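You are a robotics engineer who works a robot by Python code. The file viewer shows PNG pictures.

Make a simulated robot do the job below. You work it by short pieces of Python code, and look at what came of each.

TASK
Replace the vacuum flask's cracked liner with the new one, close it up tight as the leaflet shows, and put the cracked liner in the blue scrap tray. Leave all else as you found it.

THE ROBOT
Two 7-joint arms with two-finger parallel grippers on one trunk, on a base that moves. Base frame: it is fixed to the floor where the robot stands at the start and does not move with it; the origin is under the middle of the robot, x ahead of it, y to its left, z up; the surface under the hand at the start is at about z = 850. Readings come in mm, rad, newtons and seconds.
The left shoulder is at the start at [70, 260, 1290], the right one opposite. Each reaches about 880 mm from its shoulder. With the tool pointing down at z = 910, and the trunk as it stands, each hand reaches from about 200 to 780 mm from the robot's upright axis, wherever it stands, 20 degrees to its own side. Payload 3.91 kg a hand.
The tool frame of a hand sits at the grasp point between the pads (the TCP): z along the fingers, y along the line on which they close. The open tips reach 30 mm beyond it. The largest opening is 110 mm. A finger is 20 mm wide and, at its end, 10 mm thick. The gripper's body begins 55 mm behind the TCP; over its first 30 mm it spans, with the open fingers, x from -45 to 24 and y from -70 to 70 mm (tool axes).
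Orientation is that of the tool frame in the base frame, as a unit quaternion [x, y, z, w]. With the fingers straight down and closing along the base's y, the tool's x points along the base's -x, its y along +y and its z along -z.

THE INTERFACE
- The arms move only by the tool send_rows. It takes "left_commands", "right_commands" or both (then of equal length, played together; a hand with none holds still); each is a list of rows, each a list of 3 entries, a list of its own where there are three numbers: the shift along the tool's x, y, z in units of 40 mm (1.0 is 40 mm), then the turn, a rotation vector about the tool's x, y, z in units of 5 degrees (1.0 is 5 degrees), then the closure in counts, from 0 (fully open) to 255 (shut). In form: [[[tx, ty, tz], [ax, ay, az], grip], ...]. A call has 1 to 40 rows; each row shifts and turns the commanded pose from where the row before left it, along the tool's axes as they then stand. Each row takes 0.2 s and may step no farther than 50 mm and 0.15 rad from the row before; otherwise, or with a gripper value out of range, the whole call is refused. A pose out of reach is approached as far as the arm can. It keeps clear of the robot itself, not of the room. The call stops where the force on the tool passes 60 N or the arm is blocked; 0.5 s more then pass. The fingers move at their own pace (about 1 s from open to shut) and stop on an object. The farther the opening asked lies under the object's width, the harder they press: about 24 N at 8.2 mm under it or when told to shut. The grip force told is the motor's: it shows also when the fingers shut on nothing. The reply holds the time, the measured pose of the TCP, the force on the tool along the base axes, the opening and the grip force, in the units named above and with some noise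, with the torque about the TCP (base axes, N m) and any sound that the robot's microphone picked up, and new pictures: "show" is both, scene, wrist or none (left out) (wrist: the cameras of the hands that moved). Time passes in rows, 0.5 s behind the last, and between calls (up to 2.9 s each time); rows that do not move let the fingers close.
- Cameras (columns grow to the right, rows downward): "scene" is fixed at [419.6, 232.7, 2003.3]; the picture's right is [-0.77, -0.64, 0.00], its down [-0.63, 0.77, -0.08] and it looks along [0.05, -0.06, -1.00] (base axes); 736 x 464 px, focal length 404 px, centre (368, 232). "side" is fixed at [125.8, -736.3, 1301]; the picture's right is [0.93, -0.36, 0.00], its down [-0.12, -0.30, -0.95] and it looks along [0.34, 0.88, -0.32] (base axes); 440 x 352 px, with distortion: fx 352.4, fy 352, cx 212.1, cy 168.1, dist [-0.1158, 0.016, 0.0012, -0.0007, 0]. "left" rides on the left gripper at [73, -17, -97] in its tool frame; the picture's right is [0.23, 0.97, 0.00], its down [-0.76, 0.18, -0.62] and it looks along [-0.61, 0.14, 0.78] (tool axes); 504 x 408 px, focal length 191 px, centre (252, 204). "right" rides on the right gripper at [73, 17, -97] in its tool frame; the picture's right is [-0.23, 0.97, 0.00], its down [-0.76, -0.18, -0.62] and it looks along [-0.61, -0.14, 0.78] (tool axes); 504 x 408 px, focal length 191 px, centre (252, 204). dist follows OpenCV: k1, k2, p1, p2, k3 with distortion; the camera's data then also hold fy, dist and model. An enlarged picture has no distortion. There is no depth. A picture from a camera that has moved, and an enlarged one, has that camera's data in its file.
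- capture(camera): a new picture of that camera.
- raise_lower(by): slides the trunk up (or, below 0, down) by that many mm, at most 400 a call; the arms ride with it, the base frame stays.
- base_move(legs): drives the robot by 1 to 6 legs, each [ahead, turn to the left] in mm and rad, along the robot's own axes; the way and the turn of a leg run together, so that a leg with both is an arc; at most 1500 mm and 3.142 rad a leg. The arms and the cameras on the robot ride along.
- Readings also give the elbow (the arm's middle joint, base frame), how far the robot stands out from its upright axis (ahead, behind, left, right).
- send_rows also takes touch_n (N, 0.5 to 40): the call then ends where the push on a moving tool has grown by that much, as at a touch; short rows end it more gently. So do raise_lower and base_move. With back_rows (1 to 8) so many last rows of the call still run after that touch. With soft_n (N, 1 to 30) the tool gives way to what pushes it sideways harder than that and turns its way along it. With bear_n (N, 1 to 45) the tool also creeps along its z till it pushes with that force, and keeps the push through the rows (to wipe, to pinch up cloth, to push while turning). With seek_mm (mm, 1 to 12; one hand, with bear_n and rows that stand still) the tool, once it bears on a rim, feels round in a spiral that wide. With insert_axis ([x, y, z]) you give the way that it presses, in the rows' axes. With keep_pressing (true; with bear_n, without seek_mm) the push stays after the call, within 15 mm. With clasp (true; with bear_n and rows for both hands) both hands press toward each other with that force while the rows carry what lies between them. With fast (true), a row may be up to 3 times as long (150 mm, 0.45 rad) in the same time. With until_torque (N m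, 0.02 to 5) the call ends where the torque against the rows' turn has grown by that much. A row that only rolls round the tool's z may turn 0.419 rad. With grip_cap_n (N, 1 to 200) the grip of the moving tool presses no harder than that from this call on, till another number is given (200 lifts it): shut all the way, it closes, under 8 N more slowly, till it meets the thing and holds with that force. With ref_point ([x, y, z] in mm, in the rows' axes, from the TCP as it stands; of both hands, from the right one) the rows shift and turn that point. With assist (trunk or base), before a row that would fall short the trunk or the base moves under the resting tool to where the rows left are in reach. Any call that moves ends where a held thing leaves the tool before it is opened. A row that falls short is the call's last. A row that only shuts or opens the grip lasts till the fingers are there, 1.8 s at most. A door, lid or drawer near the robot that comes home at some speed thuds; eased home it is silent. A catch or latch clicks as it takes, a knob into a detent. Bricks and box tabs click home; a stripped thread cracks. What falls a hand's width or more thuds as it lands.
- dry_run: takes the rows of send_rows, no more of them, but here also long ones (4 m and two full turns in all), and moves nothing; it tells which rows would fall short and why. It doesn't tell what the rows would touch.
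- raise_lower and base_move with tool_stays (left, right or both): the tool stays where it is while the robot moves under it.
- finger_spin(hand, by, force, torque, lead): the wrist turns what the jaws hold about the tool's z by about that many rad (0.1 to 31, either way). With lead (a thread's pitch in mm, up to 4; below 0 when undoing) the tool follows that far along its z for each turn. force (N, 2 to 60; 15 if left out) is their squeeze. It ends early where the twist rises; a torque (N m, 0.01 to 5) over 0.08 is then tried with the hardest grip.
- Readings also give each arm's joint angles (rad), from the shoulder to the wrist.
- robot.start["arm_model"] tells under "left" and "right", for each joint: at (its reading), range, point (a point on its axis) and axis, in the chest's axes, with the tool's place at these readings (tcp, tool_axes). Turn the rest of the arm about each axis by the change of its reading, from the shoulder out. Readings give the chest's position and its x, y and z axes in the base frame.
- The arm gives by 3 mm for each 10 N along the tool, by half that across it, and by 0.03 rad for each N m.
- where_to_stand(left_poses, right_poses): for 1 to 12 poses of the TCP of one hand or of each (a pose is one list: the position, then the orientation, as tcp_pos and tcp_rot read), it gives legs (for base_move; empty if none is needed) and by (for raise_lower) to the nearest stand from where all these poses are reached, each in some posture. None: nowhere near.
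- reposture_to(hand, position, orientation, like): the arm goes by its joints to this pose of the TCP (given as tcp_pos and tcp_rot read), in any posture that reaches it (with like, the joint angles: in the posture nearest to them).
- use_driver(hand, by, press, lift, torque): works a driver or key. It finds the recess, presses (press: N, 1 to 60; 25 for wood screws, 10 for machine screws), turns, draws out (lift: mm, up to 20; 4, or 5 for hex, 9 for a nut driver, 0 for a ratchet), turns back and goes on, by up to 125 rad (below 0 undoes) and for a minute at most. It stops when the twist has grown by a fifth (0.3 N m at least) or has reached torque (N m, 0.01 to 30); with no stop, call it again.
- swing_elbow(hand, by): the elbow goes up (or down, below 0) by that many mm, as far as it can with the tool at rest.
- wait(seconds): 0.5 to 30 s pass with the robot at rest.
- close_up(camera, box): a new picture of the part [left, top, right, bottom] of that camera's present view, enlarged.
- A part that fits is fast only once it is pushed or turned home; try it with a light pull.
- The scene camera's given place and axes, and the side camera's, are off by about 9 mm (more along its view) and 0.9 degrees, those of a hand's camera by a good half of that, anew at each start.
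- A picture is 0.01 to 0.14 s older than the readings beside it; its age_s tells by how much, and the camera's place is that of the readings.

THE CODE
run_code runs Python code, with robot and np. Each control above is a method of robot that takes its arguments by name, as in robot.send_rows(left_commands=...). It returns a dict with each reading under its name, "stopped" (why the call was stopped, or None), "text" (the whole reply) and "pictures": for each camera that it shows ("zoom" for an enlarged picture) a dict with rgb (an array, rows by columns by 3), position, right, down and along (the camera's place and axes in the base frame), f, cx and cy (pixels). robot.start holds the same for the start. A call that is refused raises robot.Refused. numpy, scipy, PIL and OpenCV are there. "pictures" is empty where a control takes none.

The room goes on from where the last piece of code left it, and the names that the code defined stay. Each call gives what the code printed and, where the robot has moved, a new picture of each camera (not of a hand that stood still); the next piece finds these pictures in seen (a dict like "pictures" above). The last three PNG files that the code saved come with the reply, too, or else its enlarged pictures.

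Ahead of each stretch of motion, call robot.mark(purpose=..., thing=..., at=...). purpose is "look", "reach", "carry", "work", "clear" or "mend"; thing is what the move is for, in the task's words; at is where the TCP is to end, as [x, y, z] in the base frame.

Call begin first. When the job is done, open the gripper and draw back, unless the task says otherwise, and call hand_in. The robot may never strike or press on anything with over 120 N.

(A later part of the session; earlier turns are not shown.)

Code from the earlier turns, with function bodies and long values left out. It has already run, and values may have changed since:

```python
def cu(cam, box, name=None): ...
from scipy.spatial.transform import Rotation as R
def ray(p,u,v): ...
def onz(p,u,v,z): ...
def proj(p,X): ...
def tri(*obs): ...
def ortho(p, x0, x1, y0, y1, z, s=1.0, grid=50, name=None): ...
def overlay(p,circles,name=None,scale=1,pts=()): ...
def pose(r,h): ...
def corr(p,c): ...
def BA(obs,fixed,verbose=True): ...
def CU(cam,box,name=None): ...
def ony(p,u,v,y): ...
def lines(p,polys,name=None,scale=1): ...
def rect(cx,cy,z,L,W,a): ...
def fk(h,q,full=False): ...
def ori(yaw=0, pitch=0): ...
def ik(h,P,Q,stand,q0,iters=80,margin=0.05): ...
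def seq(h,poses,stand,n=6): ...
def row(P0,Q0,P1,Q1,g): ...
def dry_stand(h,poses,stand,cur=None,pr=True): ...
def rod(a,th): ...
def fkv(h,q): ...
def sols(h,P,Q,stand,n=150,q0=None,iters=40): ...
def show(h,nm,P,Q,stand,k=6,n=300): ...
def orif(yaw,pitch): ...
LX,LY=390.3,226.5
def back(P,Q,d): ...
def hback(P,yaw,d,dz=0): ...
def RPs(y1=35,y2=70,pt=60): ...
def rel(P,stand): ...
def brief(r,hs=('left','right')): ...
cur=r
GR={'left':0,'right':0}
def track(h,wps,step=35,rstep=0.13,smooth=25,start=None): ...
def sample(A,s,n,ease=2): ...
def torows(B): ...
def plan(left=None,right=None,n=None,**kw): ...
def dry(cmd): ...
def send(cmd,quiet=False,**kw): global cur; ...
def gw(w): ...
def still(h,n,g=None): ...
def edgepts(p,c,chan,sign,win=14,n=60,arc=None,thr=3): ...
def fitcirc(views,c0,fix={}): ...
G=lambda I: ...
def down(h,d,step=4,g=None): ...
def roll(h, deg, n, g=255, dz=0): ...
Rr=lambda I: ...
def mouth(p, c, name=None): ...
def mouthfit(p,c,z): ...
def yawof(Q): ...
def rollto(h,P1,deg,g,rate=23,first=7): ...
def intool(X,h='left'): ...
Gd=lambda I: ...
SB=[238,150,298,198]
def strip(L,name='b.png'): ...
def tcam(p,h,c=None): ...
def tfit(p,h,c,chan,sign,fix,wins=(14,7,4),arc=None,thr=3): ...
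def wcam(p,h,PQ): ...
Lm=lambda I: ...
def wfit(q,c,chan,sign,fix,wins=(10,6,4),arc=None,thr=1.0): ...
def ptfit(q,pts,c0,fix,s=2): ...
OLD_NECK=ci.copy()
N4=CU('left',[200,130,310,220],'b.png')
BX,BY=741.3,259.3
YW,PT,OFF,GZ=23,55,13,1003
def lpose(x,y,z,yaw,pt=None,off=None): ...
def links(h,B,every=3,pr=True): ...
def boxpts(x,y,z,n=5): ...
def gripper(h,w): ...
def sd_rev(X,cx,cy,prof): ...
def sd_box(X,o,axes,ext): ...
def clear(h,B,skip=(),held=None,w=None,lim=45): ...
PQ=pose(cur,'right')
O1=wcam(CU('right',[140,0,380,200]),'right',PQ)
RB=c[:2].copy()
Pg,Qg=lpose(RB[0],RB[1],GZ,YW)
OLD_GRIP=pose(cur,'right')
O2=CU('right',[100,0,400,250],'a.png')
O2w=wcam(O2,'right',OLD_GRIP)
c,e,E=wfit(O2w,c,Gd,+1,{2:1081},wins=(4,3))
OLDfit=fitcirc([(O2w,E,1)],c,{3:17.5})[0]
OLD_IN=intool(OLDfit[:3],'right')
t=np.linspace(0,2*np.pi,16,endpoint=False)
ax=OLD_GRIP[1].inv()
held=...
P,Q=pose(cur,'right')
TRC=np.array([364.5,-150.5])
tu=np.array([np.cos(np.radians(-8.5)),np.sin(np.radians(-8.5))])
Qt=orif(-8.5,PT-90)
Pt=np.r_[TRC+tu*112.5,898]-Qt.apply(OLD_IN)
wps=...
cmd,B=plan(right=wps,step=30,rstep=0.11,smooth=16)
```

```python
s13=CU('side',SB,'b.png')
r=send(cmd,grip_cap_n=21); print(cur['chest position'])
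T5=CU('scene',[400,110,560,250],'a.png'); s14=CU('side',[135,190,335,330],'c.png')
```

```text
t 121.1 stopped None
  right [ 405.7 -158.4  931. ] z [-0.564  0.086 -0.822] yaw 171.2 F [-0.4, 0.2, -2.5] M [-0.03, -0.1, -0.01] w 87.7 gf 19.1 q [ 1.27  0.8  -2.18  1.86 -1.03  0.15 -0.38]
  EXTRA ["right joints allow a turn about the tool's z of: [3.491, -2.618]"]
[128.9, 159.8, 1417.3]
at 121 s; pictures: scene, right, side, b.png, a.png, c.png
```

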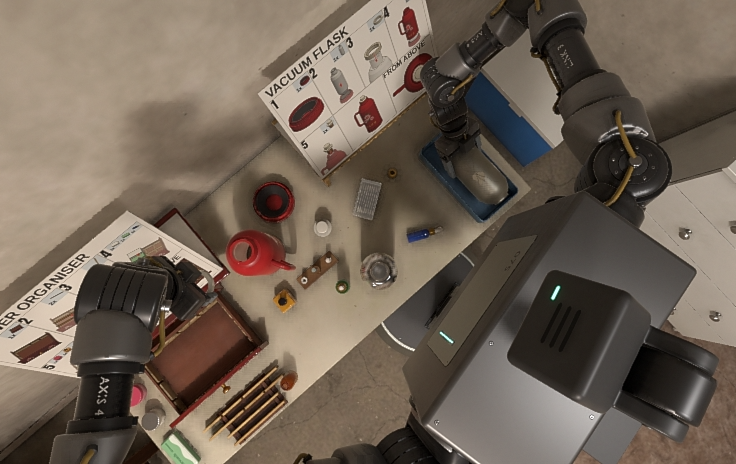

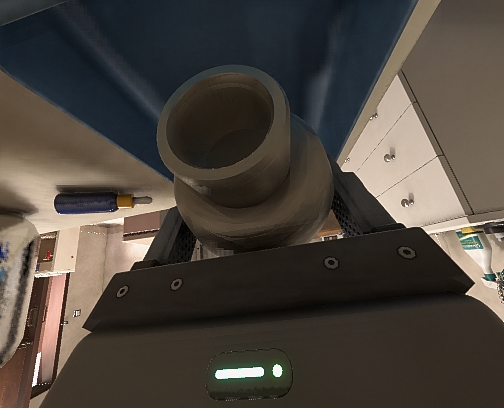

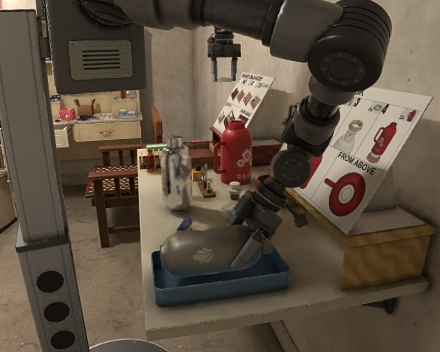

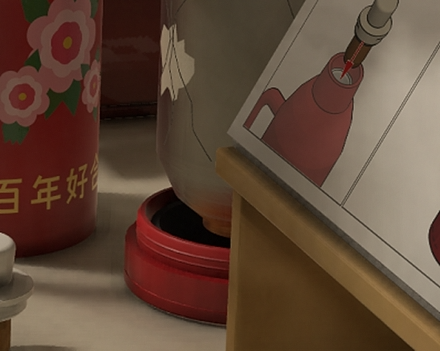

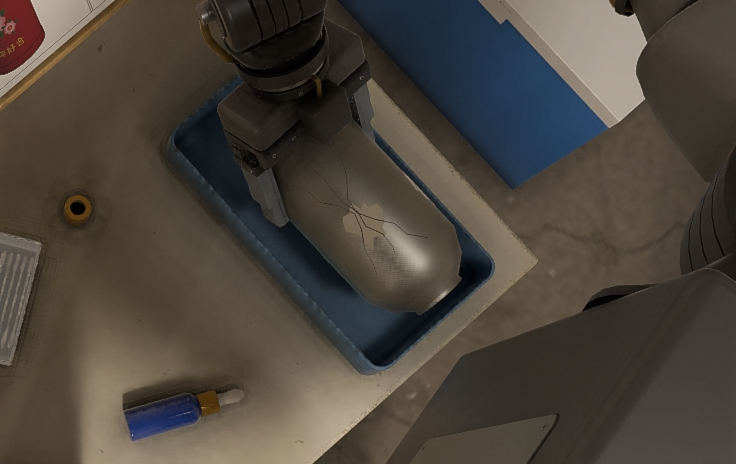

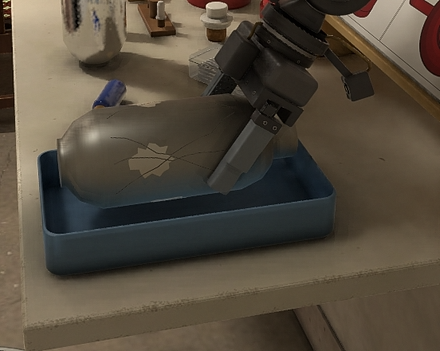

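```python
r=send(down('right',30,3),touch_n=3.5)
s14=CU('side',[135,190,335,330],'c.png')
M6=CU('scene',[245,175,305,228],'a.png'); M7=CU('scene',[350,245,410,297],'b.png')
```

```text
t 123.7 stopped stopped in row 10 (right hand): the force on the tool changed by as much as was asked; the commanded pose now lies on the row's line, as far along as the tool got
  right [ 406.3 -157.8  907.1] z [-0.564  0.085 -0.822] yaw 171.3 F [0.7, 1.3, -2.3] M [0.0, -0.08, -0.01] w 87.7 gf 19.2 q [ 1.22  0.77 -2.18  1.78 -1.    0.15 -0.41]
  EXTRA ["right joints allow a turn about the tool's z of: [3.491, -2.618]", "stopped in row 10 (right hand): the force on the tool changed by as much as was asked; the commanded pose now lies on the row's line, as far along as the tool got"]
at 124 s; pictures: scene, right, side, c.png, a.png, b.png
```

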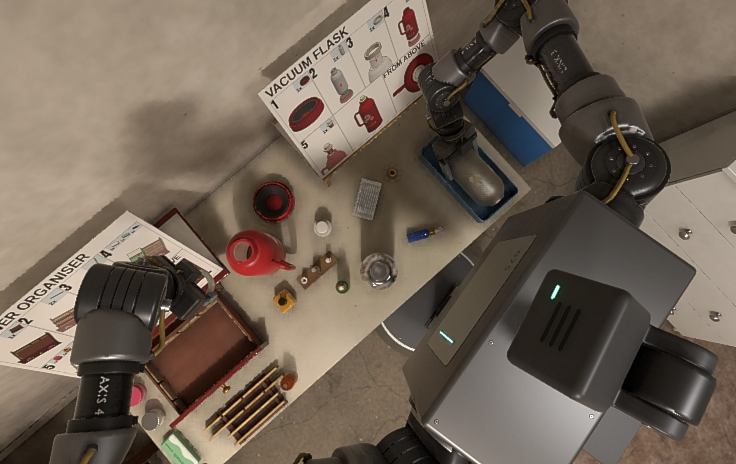

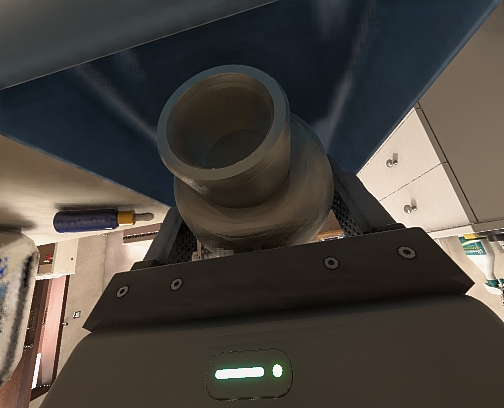

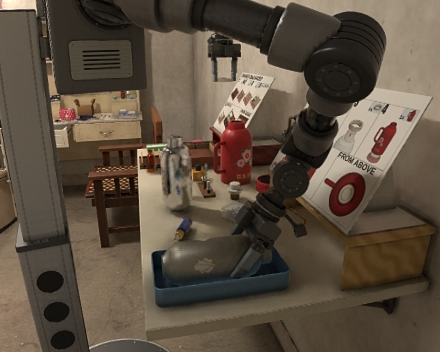

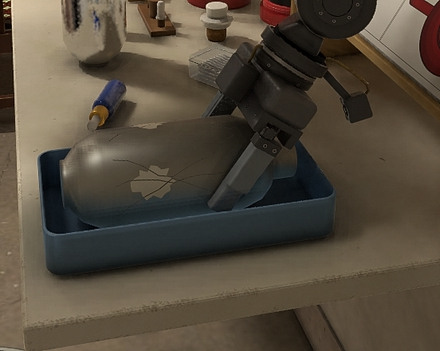

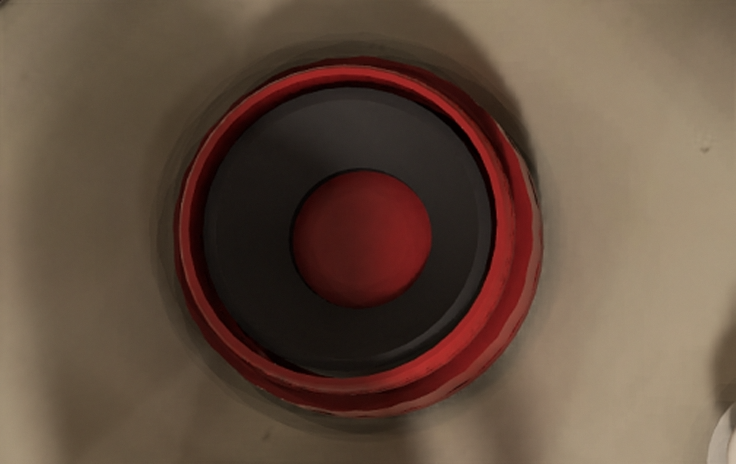

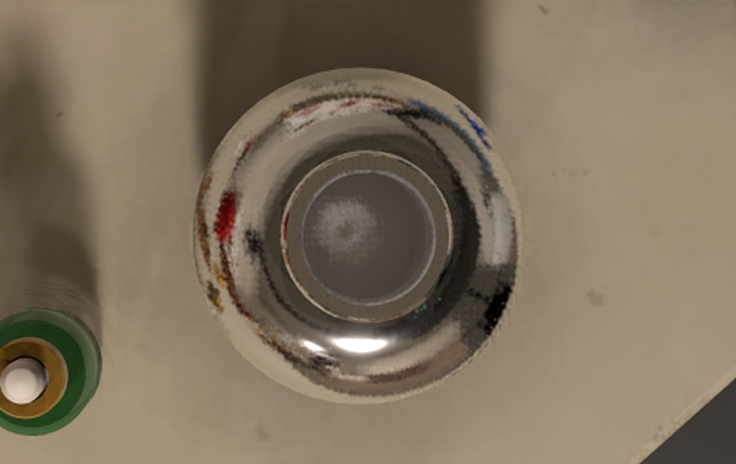

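```python
print('new liner',onz(M7,367,236,1075))
c,e,E=wfit(M6,(743,259,873,57.5),lambda I:I[...,1],+1,{2:862},arc=(110,260),wins=(12,6)); print('base',c,e)
c,e,E=wfit(M6,(*onz(M6,362,238,854)[:2],854,22),Rr,-1,{2:854},wins=(10,6)); print('base floor',c,e)
P,Q=pose(cur,'right')
for YN in (75,88):
    Pn,Qn=lpose(LX,LY,996.5,YN); pre=hback(Pn,YN,62,40)
    wps=[(P+[22,-3,75],Q,gw(104)),([430,-110,1020],orif(20,-10),0),([410,30,1040],orif(YN-15,35),0),(pre,Qn,0)]
    GR['right']=gw(102)
    cmd,B=plan(right=wps,step=30,rstep=0.13,smooth=14)
    dry(cmd); links('right',B['right'],4); clear('right',B['right'],skip=('old',))
GR['right']=255
```

```text
new liner [ 390.24055085  226.35071769 1075.        ]
base [744.79 261.13 862.    58.28] 0.17
base floor [743.52 261.02 854.    22.71] 0.12
dry 22 rows: right hand would fall short: row 12, 13, 14, 16 (row 12: joint 3, 4 at its end (1 is at the shoulder); short by 7.0 mm and 0.052 rad; another posture of the arm reaches the last pose; with assist the robot looks for a place from which the rows are in reach)
0 [ 406. -158.  907.] e0 [ 1.22  0.76 -2.19  1.78 -1.01  0.15 -0.42] el [ 490. -327. 1300.] j5 [ 549. -175. 1132.] j6 [ 513. -174. 1063.]
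4 [ 428. -154.  986.] e0 [ 1.41  0.82 -2.15  1.99 -1.13  0.16 -0.34] el [ 494. -344. 1356.] j5 [ 558. -164. 1219.] j6 [ 528. -165. 1148.]
8 [ 430. -115. 1016.] e0 [ 1.48  0.71 -2.14  2.33 -1.18 -0.26 -0.28] el [ 523. -310. 1373.] j5 [ 505. -100. 1271.] j6 [ 469. -105. 1202.]
12 [ 421.  -50. 1029.] e8 [ 1.63  0.47 -2.55  2.49 -0.64 -0.76 -0.56] el [ 566. -235. 1414.] j5 [ 460.  -83. 1271.] j6 [ 412.  -78. 1210.]
16 [ 411.   19. 1038.] e20 [ 1.3   0.72 -2.41  2.49 -0.   -1.   -1.76] el [ 504. -317. 1314.] j5 [ 411. -129. 1210.] j6 [ 374.  -66. 1184.]
20 [ 380.  128. 1043.] e0 [ 0.58  0.73 -1.72  2.46  0.05 -0.92 -2.5 ] el [ 386. -318. 1162.] j5 [ 348.  -87. 1155.] j6 [ 335.  -11. 1164.]
22 [ 371.  156. 1044.] e0 [ 0.53  0.67 -1.7   2.42  0.08 -0.85 -2.6 ] el [ 378. -301. 1144.] j5 [ 342.  -70. 1142.] j6 [ 331.    6. 1153.]
clearances: fing-table 27@0, fing-new 27@22, cam-stand 28@1, cam-leaflet 34@1
dry 23 rows: right hand would fall short: row 13, 14 (row 13: joint 3, 4 at its end (1 is at the shoulder); short by 5.0 mm and 0.035 rad; another posture of the arm reaches the last pose; with assist the robot looks for a place from which the rows are in reach)
0 [ 406. -158.  907.] e0 [ 1.22  0.76 -2.19  1.78 -1.01  0.15 -0.42] el [ 490. -327. 1300.] j5 [ 549. -175. 1132.] j6 [ 513. -174. 1063.]
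4 [ 428. -154.  986.] e0 [ 1.41  0.82 -2.15  1.99 -1.13  0.16 -0.34] el [ 494. -344. 1356.] j5 [ 558. -164. 1219.] j6 [ 528. -165. 1148.]
8 [ 430. -115. 1016.] e0 [ 1.48  0.71 -2.14  2.33 -1.18 -0.26 -0.28] el [ 523. -310. 1373.] j5 [ 505. -100. 1271.] j6 [ 469. -105. 1202.]
12 [ 422.  -57. 1028.] e1 [ 1.66  0.5  -2.55  2.49 -0.66 -0.69 -0.61] el [ 562. -245. 1421.] j5 [ 464.  -89. 1276.] j6 [ 417.  -84. 1215.]
16 [ 414.    2. 1036.] e12 [ 1.5   0.64 -2.55  2.49 -0.16 -0.85 -1.55] el [ 533. -295. 1370.] j5 [ 438. -125. 1240.] j6 [ 393.  -78. 1197.]
20 [ 398.   96. 1042.] e0 [ 1.18  0.68 -2.29  2.45  0.1  -0.74 -2.21] el [ 501. -303. 1282.] j5 [ 410. -107. 1192.] j6 [ 378.  -38. 1175.]
23 [ 388.  154. 1044.] e0 [ 1.09  0.58 -2.22  2.35  0.17 -0.59 -2.34] el [ 505. -270. 1249.] j5 [ 411.  -73. 1165.] j6 [ 382.   -2. 1153.]
clearances: fing-table 27@0, fing-new 27@23, cam-stand 28@1, cam-leaflet 34@1
at 124 s; pictures: scene, side
```

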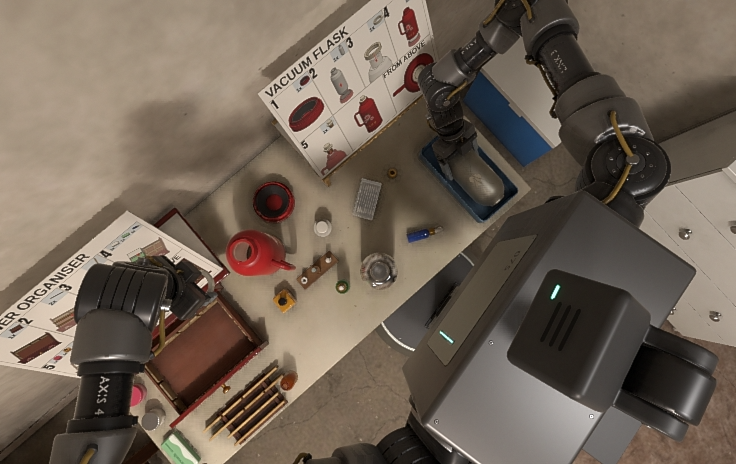

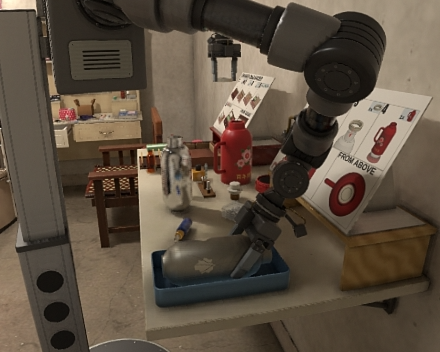

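```python
YN=88
Pn,Qn=lpose(LX,LY,996.5,YN); pre=hback(Pn,YN,62,40)
wps=[(P+[22,-3,75],Q,gw(104)),([455,-105,1010],orif(22,-12),0),([450,30,1020],orif(YN-8,30),0),(pre,Qn,0)]
GR['right']=gw(102)
cmd,B=plan(right=wps,step=30,rstep=0.13,smooth=14)
ok=dry(cmd); clear('right',B['right'],skip=('old',))
Pg,Qg=lpose(742,262,1003,YW)
cmdx,Bx=plan(right=wps+[(Pn,Qn),(Pn+[0,0,85],Qn),([540,215,1095],orif(55,55)),(Pg+[0,0,75],Qg),(Pg,Qg)],step=60,rstep=0.2,smooth=6)
ok&=dry(cmdx)
GR['right']=255
if ok:
    robot.mark(purpose='clear',thing='cracked liner',at=list(map(float,P+[22,-3,75])))
    r=send(still('right',2,gw(102)),quiet=True)
    robot.mark(purpose='reach',thing='new liner',at=list(map(float,Pn)))
    r=send(cmd)
    PQ=pose(cur,'right'); O3=wcam(CU('right',[170,20,330,170]),'right',PQ)
    overlay(O3,[(LX,LY,1075,17.5),(LX,LY,1075,21.5),(LX,LY,1020,45)],'a.png',1.8)
    T5=CU('scene',[400,110,560,250],'b.png')
```

```text
dry 24 rows: every row is in reach
clearances: fing-table 27@0, fing-new 27@24, cam-stand 28@1, cam-leaflet 34@1
dry 25 rows: every row is in reach
t 130.0 stopped None
  right [ 387.   154.3 1040.4] z [ 0.027  0.819 -0.573] yaw -92.1 F [0.7, 0.8, 0.3] M [0.0, 0.0, 0.02] w 108.7 gf 0.2 q [ 0.77  0.7  -1.74  2.35 -0.23 -0.59 -2.33]
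  EXTRA ["right joints allow a turn about the tool's z of: [5.236, -0.524]"]
at 130 s; pictures: scene, right, side, a.png, b.png
```

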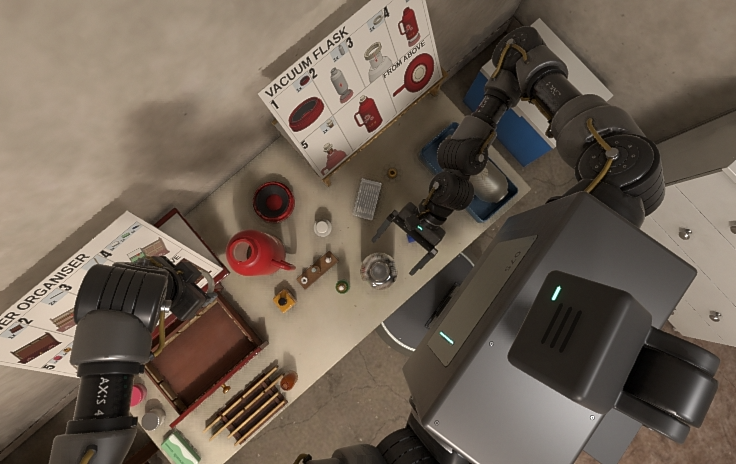

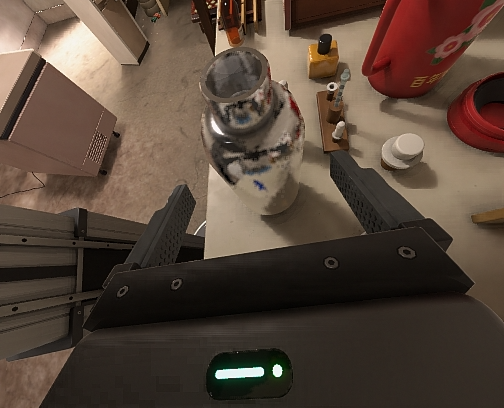

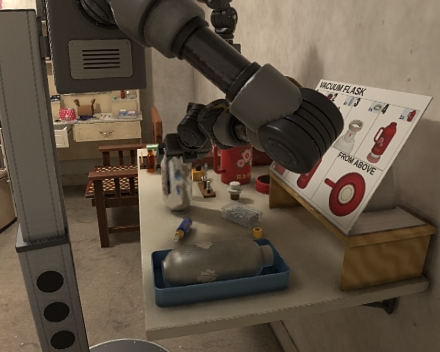

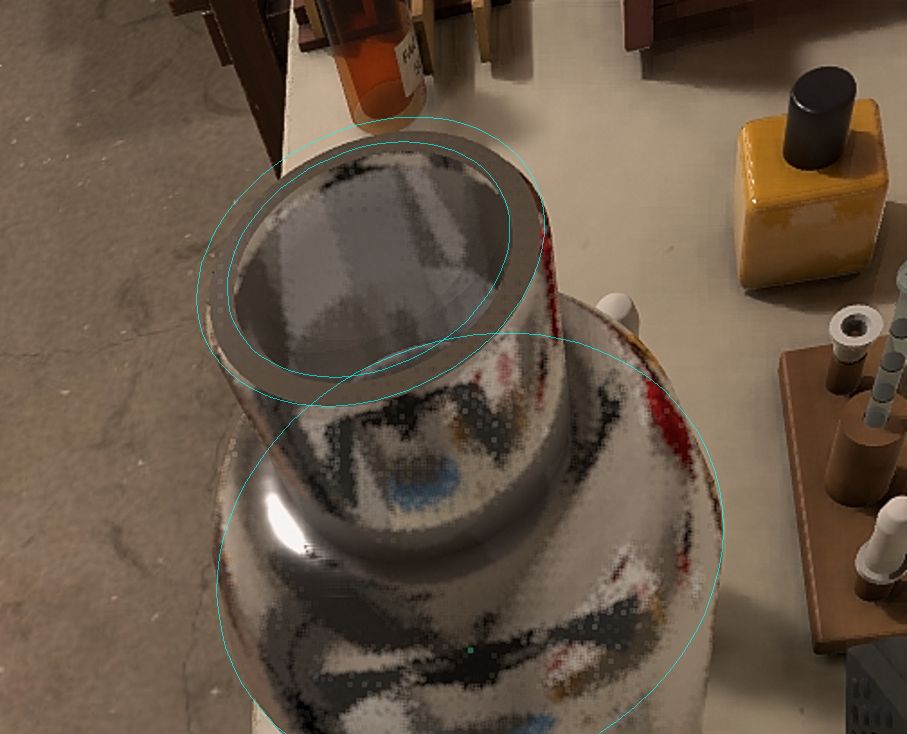

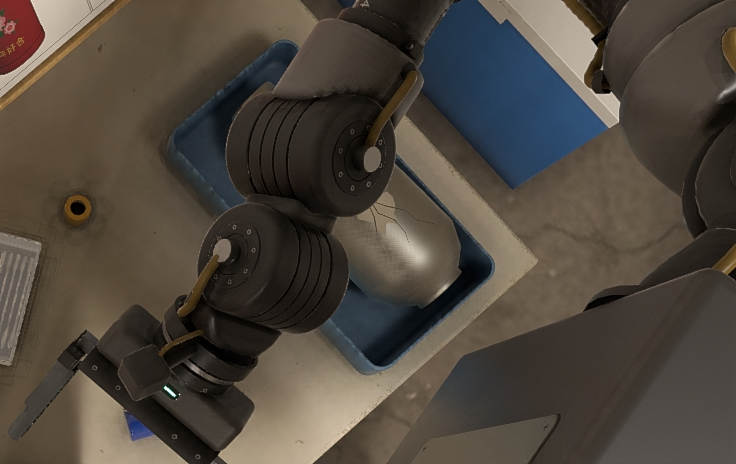

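```python
c=ptfit(O3,[(235,300),(512,235),(400,152),(335,380),(262,220),(470,330)],(LX,LY,1075,17.5),{3:17.5},s=1.8); print(c)
c2=ptfit(O3,[(235,300),(512,235),(400,152),(335,380),(262,220),(470,330)],(LX,LY,1075,17.5),{2:1074},s=1.8); print(c2)
Pn=np.array([c2[0],c2[1],1074.])-Qn.apply(OLD_IN); print(Pn)
cmd,B=plan(right=[(hback(Pn,YN,40,28),Qn,0),(Pn,Qn,0)],step=18,smooth=4)
r=send(cmd)
r=send(still('right',2,255),grip_cap_n=16)
NEW_GRIP=pose(cur,'right')
O4=CU('right',[100,0,400,250],'a.png')
```

```text
[ 390.54  227.47 1073.23   17.5 ]
[ 390.62  226.48 1074.     17.34]
[ 390.7078042   216.9598257  1003.21395143]
t 131.9 stopped None
  right [ 390.7  218.2 1006.7] z [ 0.025  0.821 -0.571] yaw -91.6 F [0.1, 0.9, -0.5] M [0.01, 0.01, 0.0] w 108.7 gf 0.0 q [ 0.73  0.5  -1.74  2.17 -0.2  -0.61 -2.37]
  EXTRA ["right joints allow a turn about the tool's z of: [5.411, -0.698]"]
t 133.3 stopped None
  right [ 390.6  217.8 1006.4] z [ 0.024  0.821 -0.57 ] yaw -91.6 F [-0.1, -0.7, 0.9] M [-0.02, 0.0, 0.0] w 91.0 gf 14.3 q [ 0.72  0.5  -1.74  2.17 -0.2  -0.61 -2.37]
  EXTRA ["right joints allow a turn about the tool's z of: [5.411, -0.698]"]
at 133 s; pictures: scene, right, side, a.png
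```

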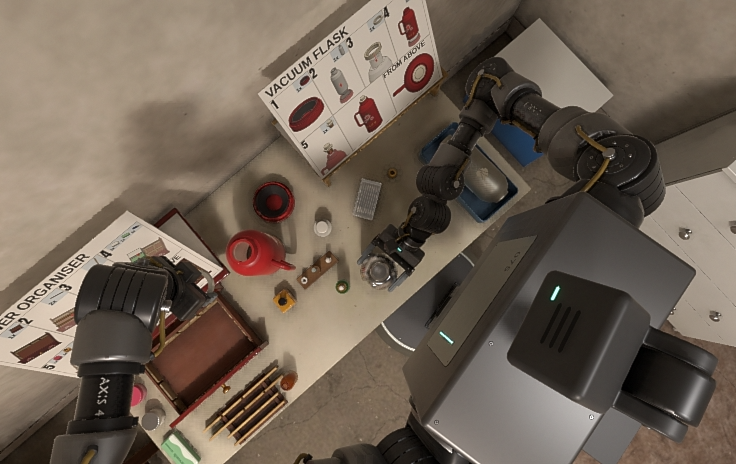

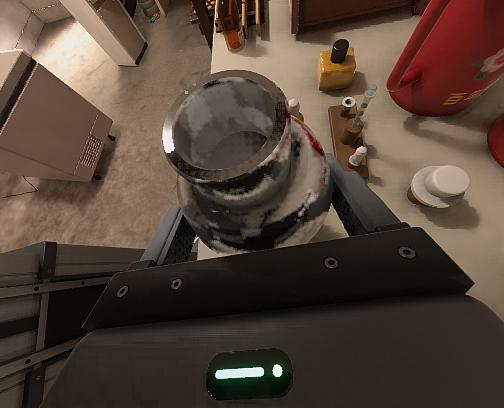

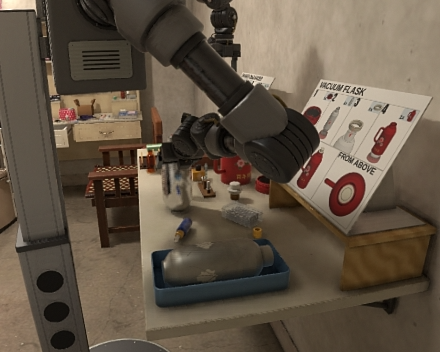

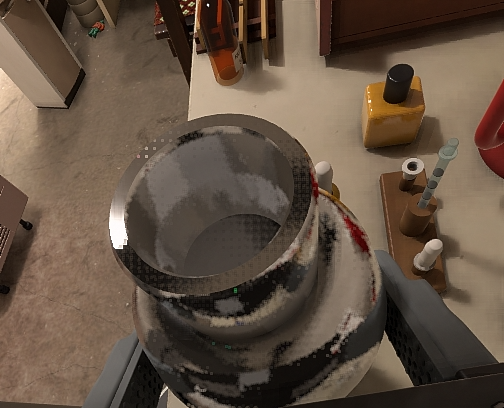

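```python
O4w=wcam(O4,'right',NEW_GRIP)
c=ptfit(O4w,[(126,220),(296,180),(225,127),(185,277),(155,155),(265,250)],(LX,LY,1075,17.5),{3:17.5},s=1); NEW_IN=intool(c[:3],'right'); print(c,NEW_IN,OLD_IN)
P,Q=pose(cur,'right')
Qg=R.from_euler('z',YW-(yawof(Q)+180),degrees=True)*Q
print(Qg.as_matrix()[:,2],yawof(Qg))
Pg=np.array([741.6,262.4,1082.])-Qg.apply(NEW_IN); print(Pg)
held=np.concatenate([NEW_IN+Q.inv().apply(np.c_[r_*np.cos(t),r_*np.sin(t),np.full(16,z-225.)]) for z,r_ in [(0,24),(35,46),(80,46),(125,46),(170,46),(199,23),(225,22)]])
def yawed(a): return R.from_euler('z',a-YW,degrees=True)*Qg
wps=[(P+[0,0,60],Q),([450,205,1100],yawed(72)),([600,205,1100],yawed(36)),(Pg+[-35,-14,85],Qg),(Pg+[0,0,70],Qg),(Pg+[0,0,38],Qg)]
cmd,B=plan(right=wps,step=26,rstep=0.11,smooth=12)
ok=dry(cmd); clear('right',B['right'],skip=('old','new'),held=held,w=91); links('right',B['right'],4)
if ok:
    robot.mark(purpose='carry',thing='new liner',at=list(map(float,Pg)))
    r=send(cmd)
    s15=CU('side',SB,'b.png'); M8=CU('scene',[235,160,315,230],'a.png')
```

```text
[ 391.14  227.56 1074.52   17.5 ] [ 61.55   0.36 -30.78] [ 63.44  -0.42 -32.81]
[ 0.75681174  0.32039496 -0.56972191] -156.99999999999997
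[ 732.5024212   258.82745753 1013.87943409]
dry 20 rows: every row is in reach
clearances: held-table -0@0, held-base 9@20, held-green 37@2, body-leaflet 38@20, held-stopper 40@13, fing-shell 40@20, held-stand 40@13, held-leaflet 44@13, held-shell 44@17
0 [ 391.  218. 1006.] e0 [ 0.73  0.5  -1.74  2.16 -0.21 -0.6  -2.36] el [ 447. -239. 1155.] j5 [ 415.   -9. 1126.] j6 [ 386.   62. 1115.]
4 [ 406.  214. 1075.] e0 [ 0.87  0.49 -1.71  2.34 -0.32 -0.77 -2.09] el [ 485. -234. 1191.] j5 [ 430.   -7. 1193.] j6 [ 390.   59. 1183.]
8 [ 499.  205. 1100.] e0 [ 0.92  0.48 -1.63  2.32 -0.26 -1.04 -1.87] el [ 498. -230. 1205.] j5 [ 455.   -0. 1214.] j6 [ 421.   69. 1208.]
12 [ 598.  207. 1100.] e0 [ 0.93  0.38 -1.52  2.12 -0.27 -1.25 -1.68] el [ 510. -194. 1202.] j5 [ 497.   40. 1215.] j6 [ 473.  113. 1208.]
16 [ 691.  242. 1098.] e0 [ 0.94  0.21 -1.4   1.78 -0.32 -1.27 -1.63] el [ 523. -129. 1200.] j5 [ 559.  102. 1216.] j6 [ 548.  178. 1206.]
20 [ 733.  259. 1052.] e0 [ 1.    0.14 -1.55  1.52 -0.15 -1.09 -1.64] el [ 533. -103. 1213.] j5 [ 586.  122. 1177.] j6 [ 589.  198. 1160.]
t 137.8 stopped None
  right [ 731.1  260.2 1050. ] z [ 0.757  0.316 -0.572] yaw -157.2 F [0.6, -1.0, -1.7] M [0.01, 0.02, -0.02] w 91.0 gf 14.0 q [ 1.02  0.14 -1.58  1.53 -0.17 -1.1  -1.59]
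  EXTRA ["right joints allow a turn about the tool's z of: [2.443, -2.793]"]
at 138 s; pictures: scene, right, side, b.png, a.png
```

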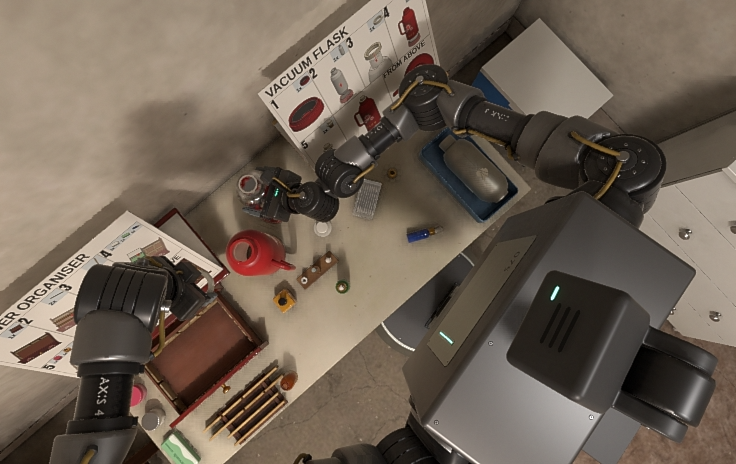

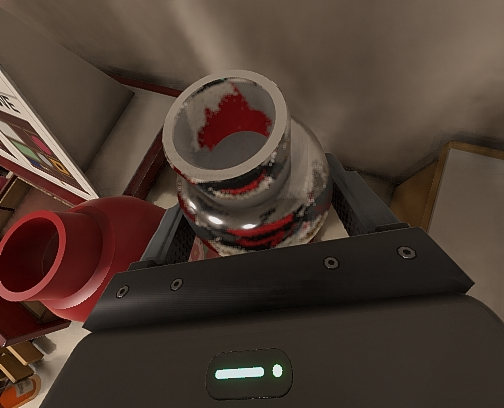

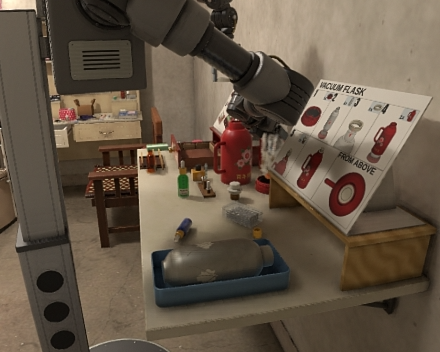

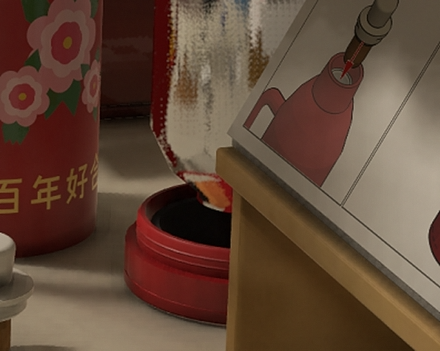

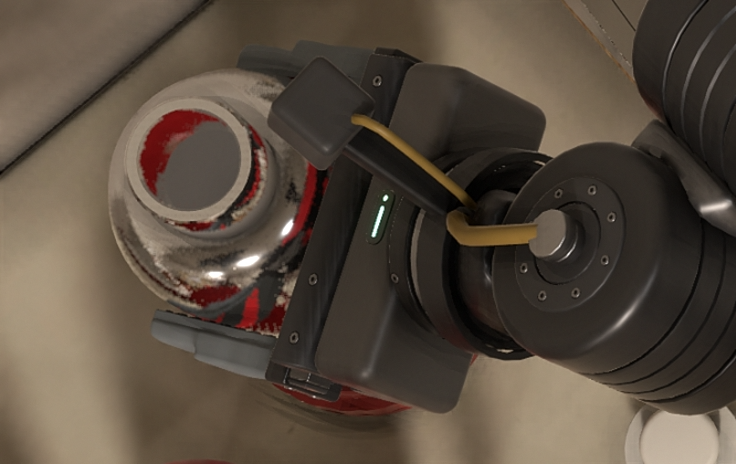

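```python
P,Q=pose(cur,'right'); top=P+Q.apply(NEW_IN); print('by hand',top)
cs=onz(M8,189,159,top[2]); print('by scene',cs)
overlay(s15,[(743.8,261,873,57.7),(743.8,261,886,52),(cs[0],cs[1],top[2]-225,24),(cs[0],cs[1],top[2]-190,46),(cs[0],cs[1],top[2]-130,46)],'b.png',2);
```

```text
by hand [ 740.31007951  263.93073325 1118.09696443]
by scene [ 740.67160251  260.60157422 1118.09696443]
at 138 s; pictures: b.png
```

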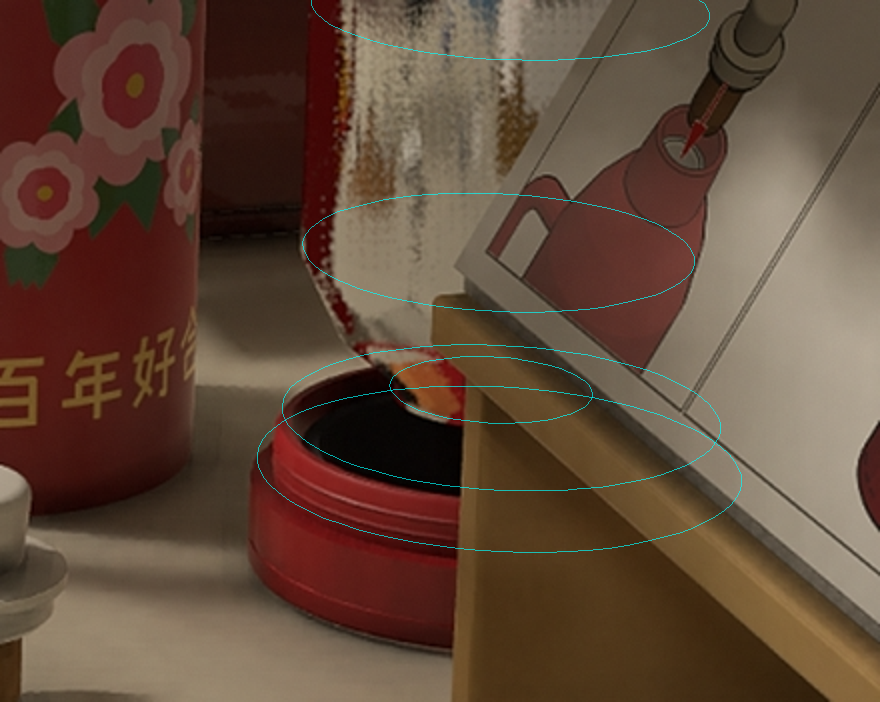

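```python
cmd,B=plan(right=[(P+[2.2,0,-14],Q),(P+[2.2,0,-24],Q)],step=10,smooth=0)
r=send(cmd,quiet=True)
r=send(down('right',18,2),touch_n=4)
P,Q=pose(cur,'right'); print('top',P+Q.apply(NEW_IN))
s16=CU('side',SB,'b.png')
```

```text
t 141.8 stopped stopped in row 9 (right hand): the force on the tool changed by as much as was asked; the commanded pose now lies on the row's line, as far along as the tool got
  right [ 735.1  259.2 1014. ] z [ 0.757  0.313 -0.574] yaw -157.4 F [0.3, 1.1, -1.6] M [0.07, -0.13, -0.01] w 91.0 gf 14.2 q [ 1.01  0.12 -1.68  1.44 -0.06 -1.03 -1.6 ]
  EXTRA ["right joints allow a turn about the tool's z of: [2.443, -2.793]", "stopped in row 9 (right hand): the force on the tool changed by as much as was asked; the commanded pose now lies on the row's line, as far along as the tool got"]
top [ 744.48903367  262.99722264 1082.06884491]
at 142 s; pictures: scene, right, side, b.png
```

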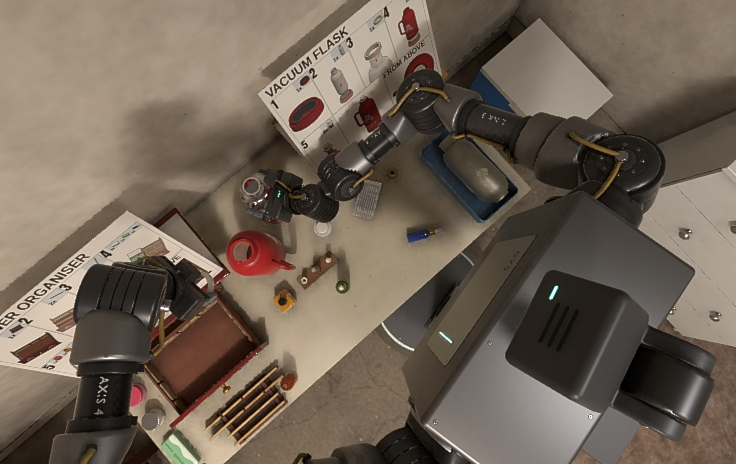

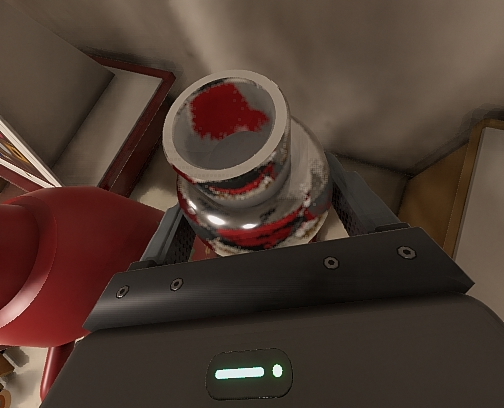

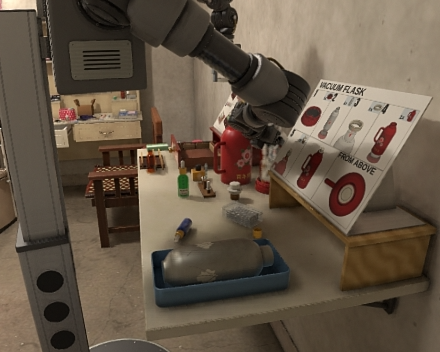

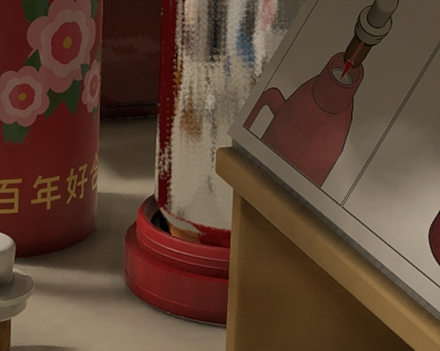

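```python
P,Q=pose(cur,'right')
GR['right']=0
wps=[(hback(P,YW,45,35),Q,0),([610,190,1130],orif(30,55),0),([600,20,1230],orif(60,52),0)]
cmdR,B=plan(right=wps,step=26,rstep=0.11,smooth=10)
ok=dry(cmdR); clear('right',B['right'],skip=('new',))
GR['right']=255
if ok:
    robot.mark(purpose='clear',thing='new liner',at=[600,20,1230])
    r=send(still('right',2,0))
    O5=CU('right',[100,0,400,250],'c.png')
    r=send(cmdR)
    M9=CU('scene',[228,160,300,228],'a.png'); s17=CU('side',[225,110,320,200],'b.png')
```

```text
dry 17 rows: every row is in reach
clearances: fing-old 7@0, body-old 13@0, fing-shell 22@1, body-leaflet 30@0, body-shell 37@0, fing-leaflet 38@5, hous-old 40@0
t 142.8 stopped None
  right [ 734.9  259.1 1013.8] z [ 0.757  0.318 -0.571] yaw -157.2 F [-1.2, 0.2, 0.0] M [-0.01, -0.03, 0.01] w 109.8 gf 0.0 q [ 1.01  0.12 -1.69  1.44 -0.06 -1.03 -1.6 ]
  EXTRA ["right joints allow a turn about the tool's z of: [2.443, -2.793]"]
t 147.6 stopped None
  right [ 598.3   20.1 1230.6] z [ 0.398  0.685 -0.61 ] yaw -119.9 F [-0.2, 0.5, 0.1] M [0.0, 0.01, 0.02] w 109.8 gf 0.1 q [ 1.38  1.04 -1.4   2.4  -0.74 -0.33 -1.4 ]
  EXTRA ["right joints allow a turn about the tool's z of: [4.363, -1.571]"]
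at 148 s; pictures: scene, right, side, c.png, a.png, b.png
```

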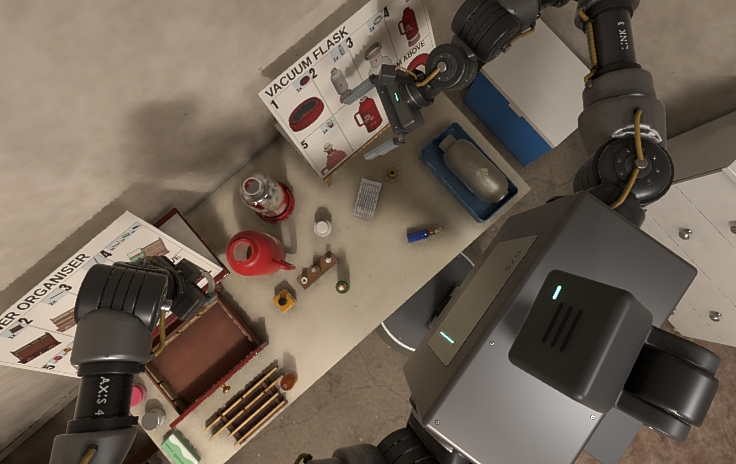

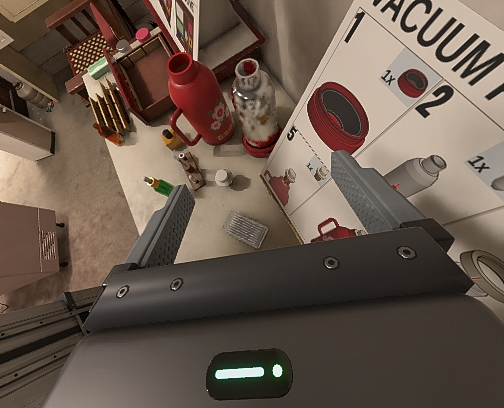

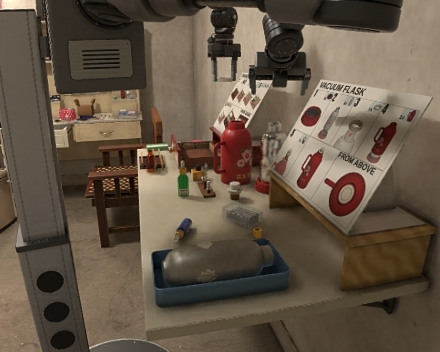

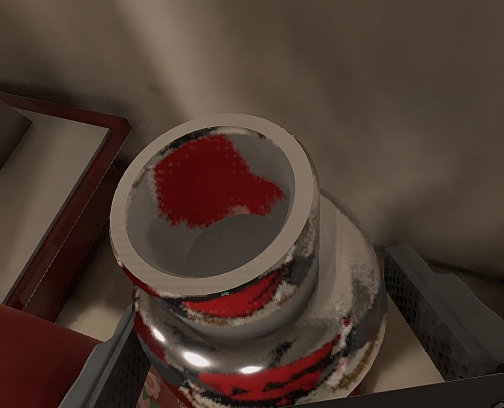

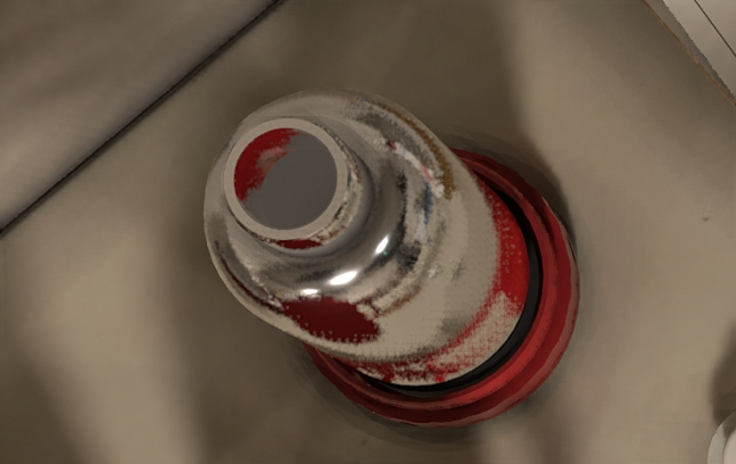

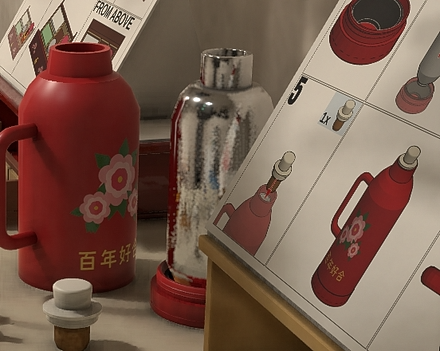

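```python
cn,e,E=wfit(M9,(*onz(M9,285,179,1081)[:2],1081,17.5),Gd,+1,{2:1081},wins=(6,4)); print('new neck by scene',cn,e)
cb,e,E=wfit(M9,(744.8,261,862,58),Gd,+1,{2:862},arc=(110,260),wins=(10,6)); print('base by scene',cb,e)
NX,NY=OLD_NECK[:2]+cn[:2]-np.array([743.07,259.25]); print(NX,NY)
cmd,B=plan(left=[([700,360,1205],ori(-92)),([NX,NY,1160],ori(-92)),([NX,NY,1121],ori(-92))],step=26,smooth=10)
if dry(cmd):
    robot.mark(purpose='carry',thing='seal ring',at=[float(NX),float(NY),1087])
    r=send(cmd)
    N5=CU('left',[200,110,310,220],'a.png'); s18=CU('side',[245,95,305,143],'b.png')
```

```text
new neck by scene [ 743.95  259.85 1081.     17.52] 0.05
base by scene [744.94 261.13 862.    58.26] 0.17
741.88 259.88
dry 13 rows: every row is in reach
t 150.6 stopped None
  left [ 741.3  258.3 1119.9] z [ 0.003  0.003 -1.   ] yaw -91.9 F [0.6, 0.1, 0.1] M [0.0, -0.02, -0.02] w 60.8 gf 14.6 q [ 1.75 -0.04 -2.16  1.12 -1.1   0.41  1.11]
  EXTRA ["left joints allow a turn about the tool's z of: [4.363, -2.094]"]
at 151 s; pictures: scene, left, side, a.png, b.png
```

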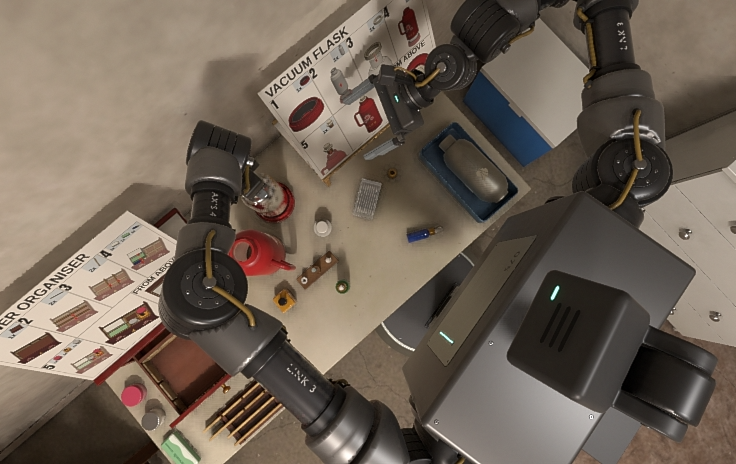

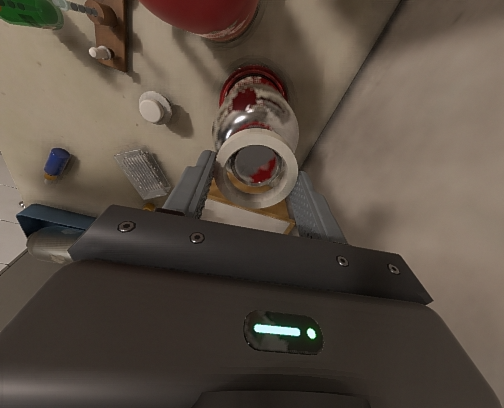

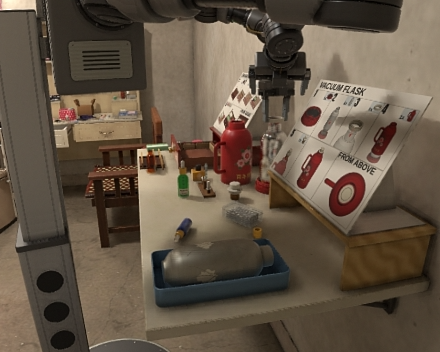

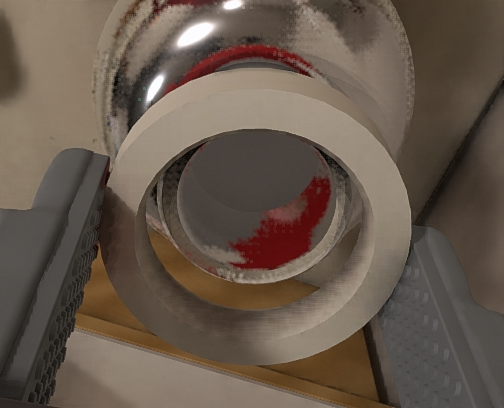

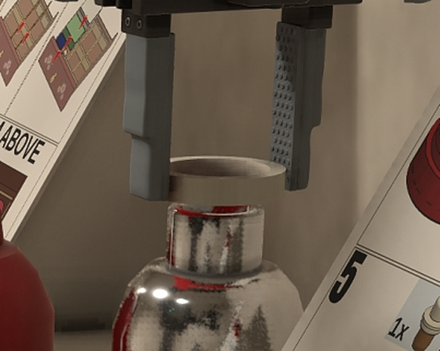

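```python
T5c=tcam(N5,'left')
zz=1120.5-1081.3
nk=ptfit(T5c,[(178,200),(338,195),(255,270),(200,248),(315,245),(190,160)],(0,0,zz,17.5),{2:zz},s=1); print('neck inner',nk)
nk2=ptfit(T5c,[(163,195),(255,283),(190,256),(322,258),(352,200)],(0,0,zz,21.5),{2:zz},s=1); print('neck outer',nk2)
rg,e,E=wfit(T5c,ptfit(T5c,[(101,235),(411,228),(257,88),(257,364)],(0,0,22,31),{3:31.1},s=1),Lm,0,{3:31.1},wins=(3,)); print('ring outer',rg,e)
rg2=ptfit(T5c,[(135,235),(377,232),(257,129),(257,337)],(0,0,22,24),{2:rg[2]},s=1); print('ring inner',rg2)
T4c=tcam(N4,'left'); z4_=1098.5-1081
o4,e,E=wfit(T4c,ptfit(T4c,[(149,210),(369,210),(259,116),(259,307)],(0,0,z4_,17.5),{2:z4_},s=1),Gd,+1,{2:z4_},wins=(3,)); print('old neck in ring',o4,e)
overlay(T5c,[tuple(nk),(nk[0],nk[1],zz,21.5),tuple(rg),tuple(rg2)],'a.png',2);
```

```text
neck inner [ 2.94  0.77 39.2  17.27]
neck outer [ 2.66  0.87 39.2  20.5 ]
ring outer [ 1.51  0.16 22.65 31.1 ] 0.05
ring inner [ 2.01  0.36 22.65 23.79]
old neck in ring [ 2.97  0.31 17.5  17.25] 0.09
at 151 s; pictures: a.png
```

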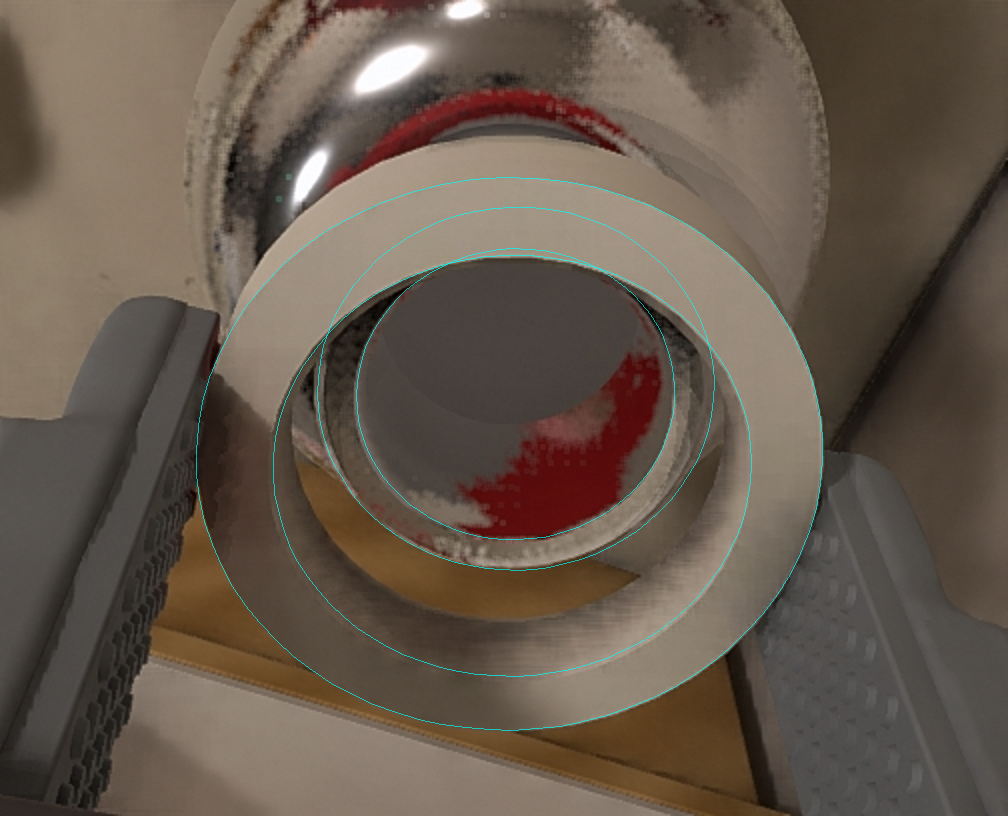

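```python
rows=[[[0.6/40,0.5/40,3/40],[0,0,0],255]]+[[[0,0,3.5/40],[0,0,0],255]]*8+[[[0,0,2/40],[0,0,0],255]]*4
r=send({'left_commands':rows},touch_n=3.5)
N6=CU('left',[200,130,310,220],'a.png'); s18=CU('side',[245,95,305,143],'b.png')
```

```text
t 153.7 stopped stopped in row 13 (left hand): the force on the tool changed by as much as was asked; the commanded pose now lies on the row's line, as far along as the tool got
  left [ 741.3  260.2 1086.9] z [ 0.003  0.003 -1.   ] yaw -91.9 F [-0.9, -0.2, 0.5] M [0.04, 0.0, -0.02] w 60.8 gf 13.3 q [ 1.7  -0.05 -2.21  1.09 -1.04  0.39  1.12]
  EXTRA ["left joints allow a turn about the tool's z of: [4.363, -2.094]", "stopped in row 13 (left hand): the force on the tool changed by as much as was asked; the commanded pose now lies on the row's line, as far along as the tool got"]
at 154 s; pictures: scene, left, side, a.png, b.png
```

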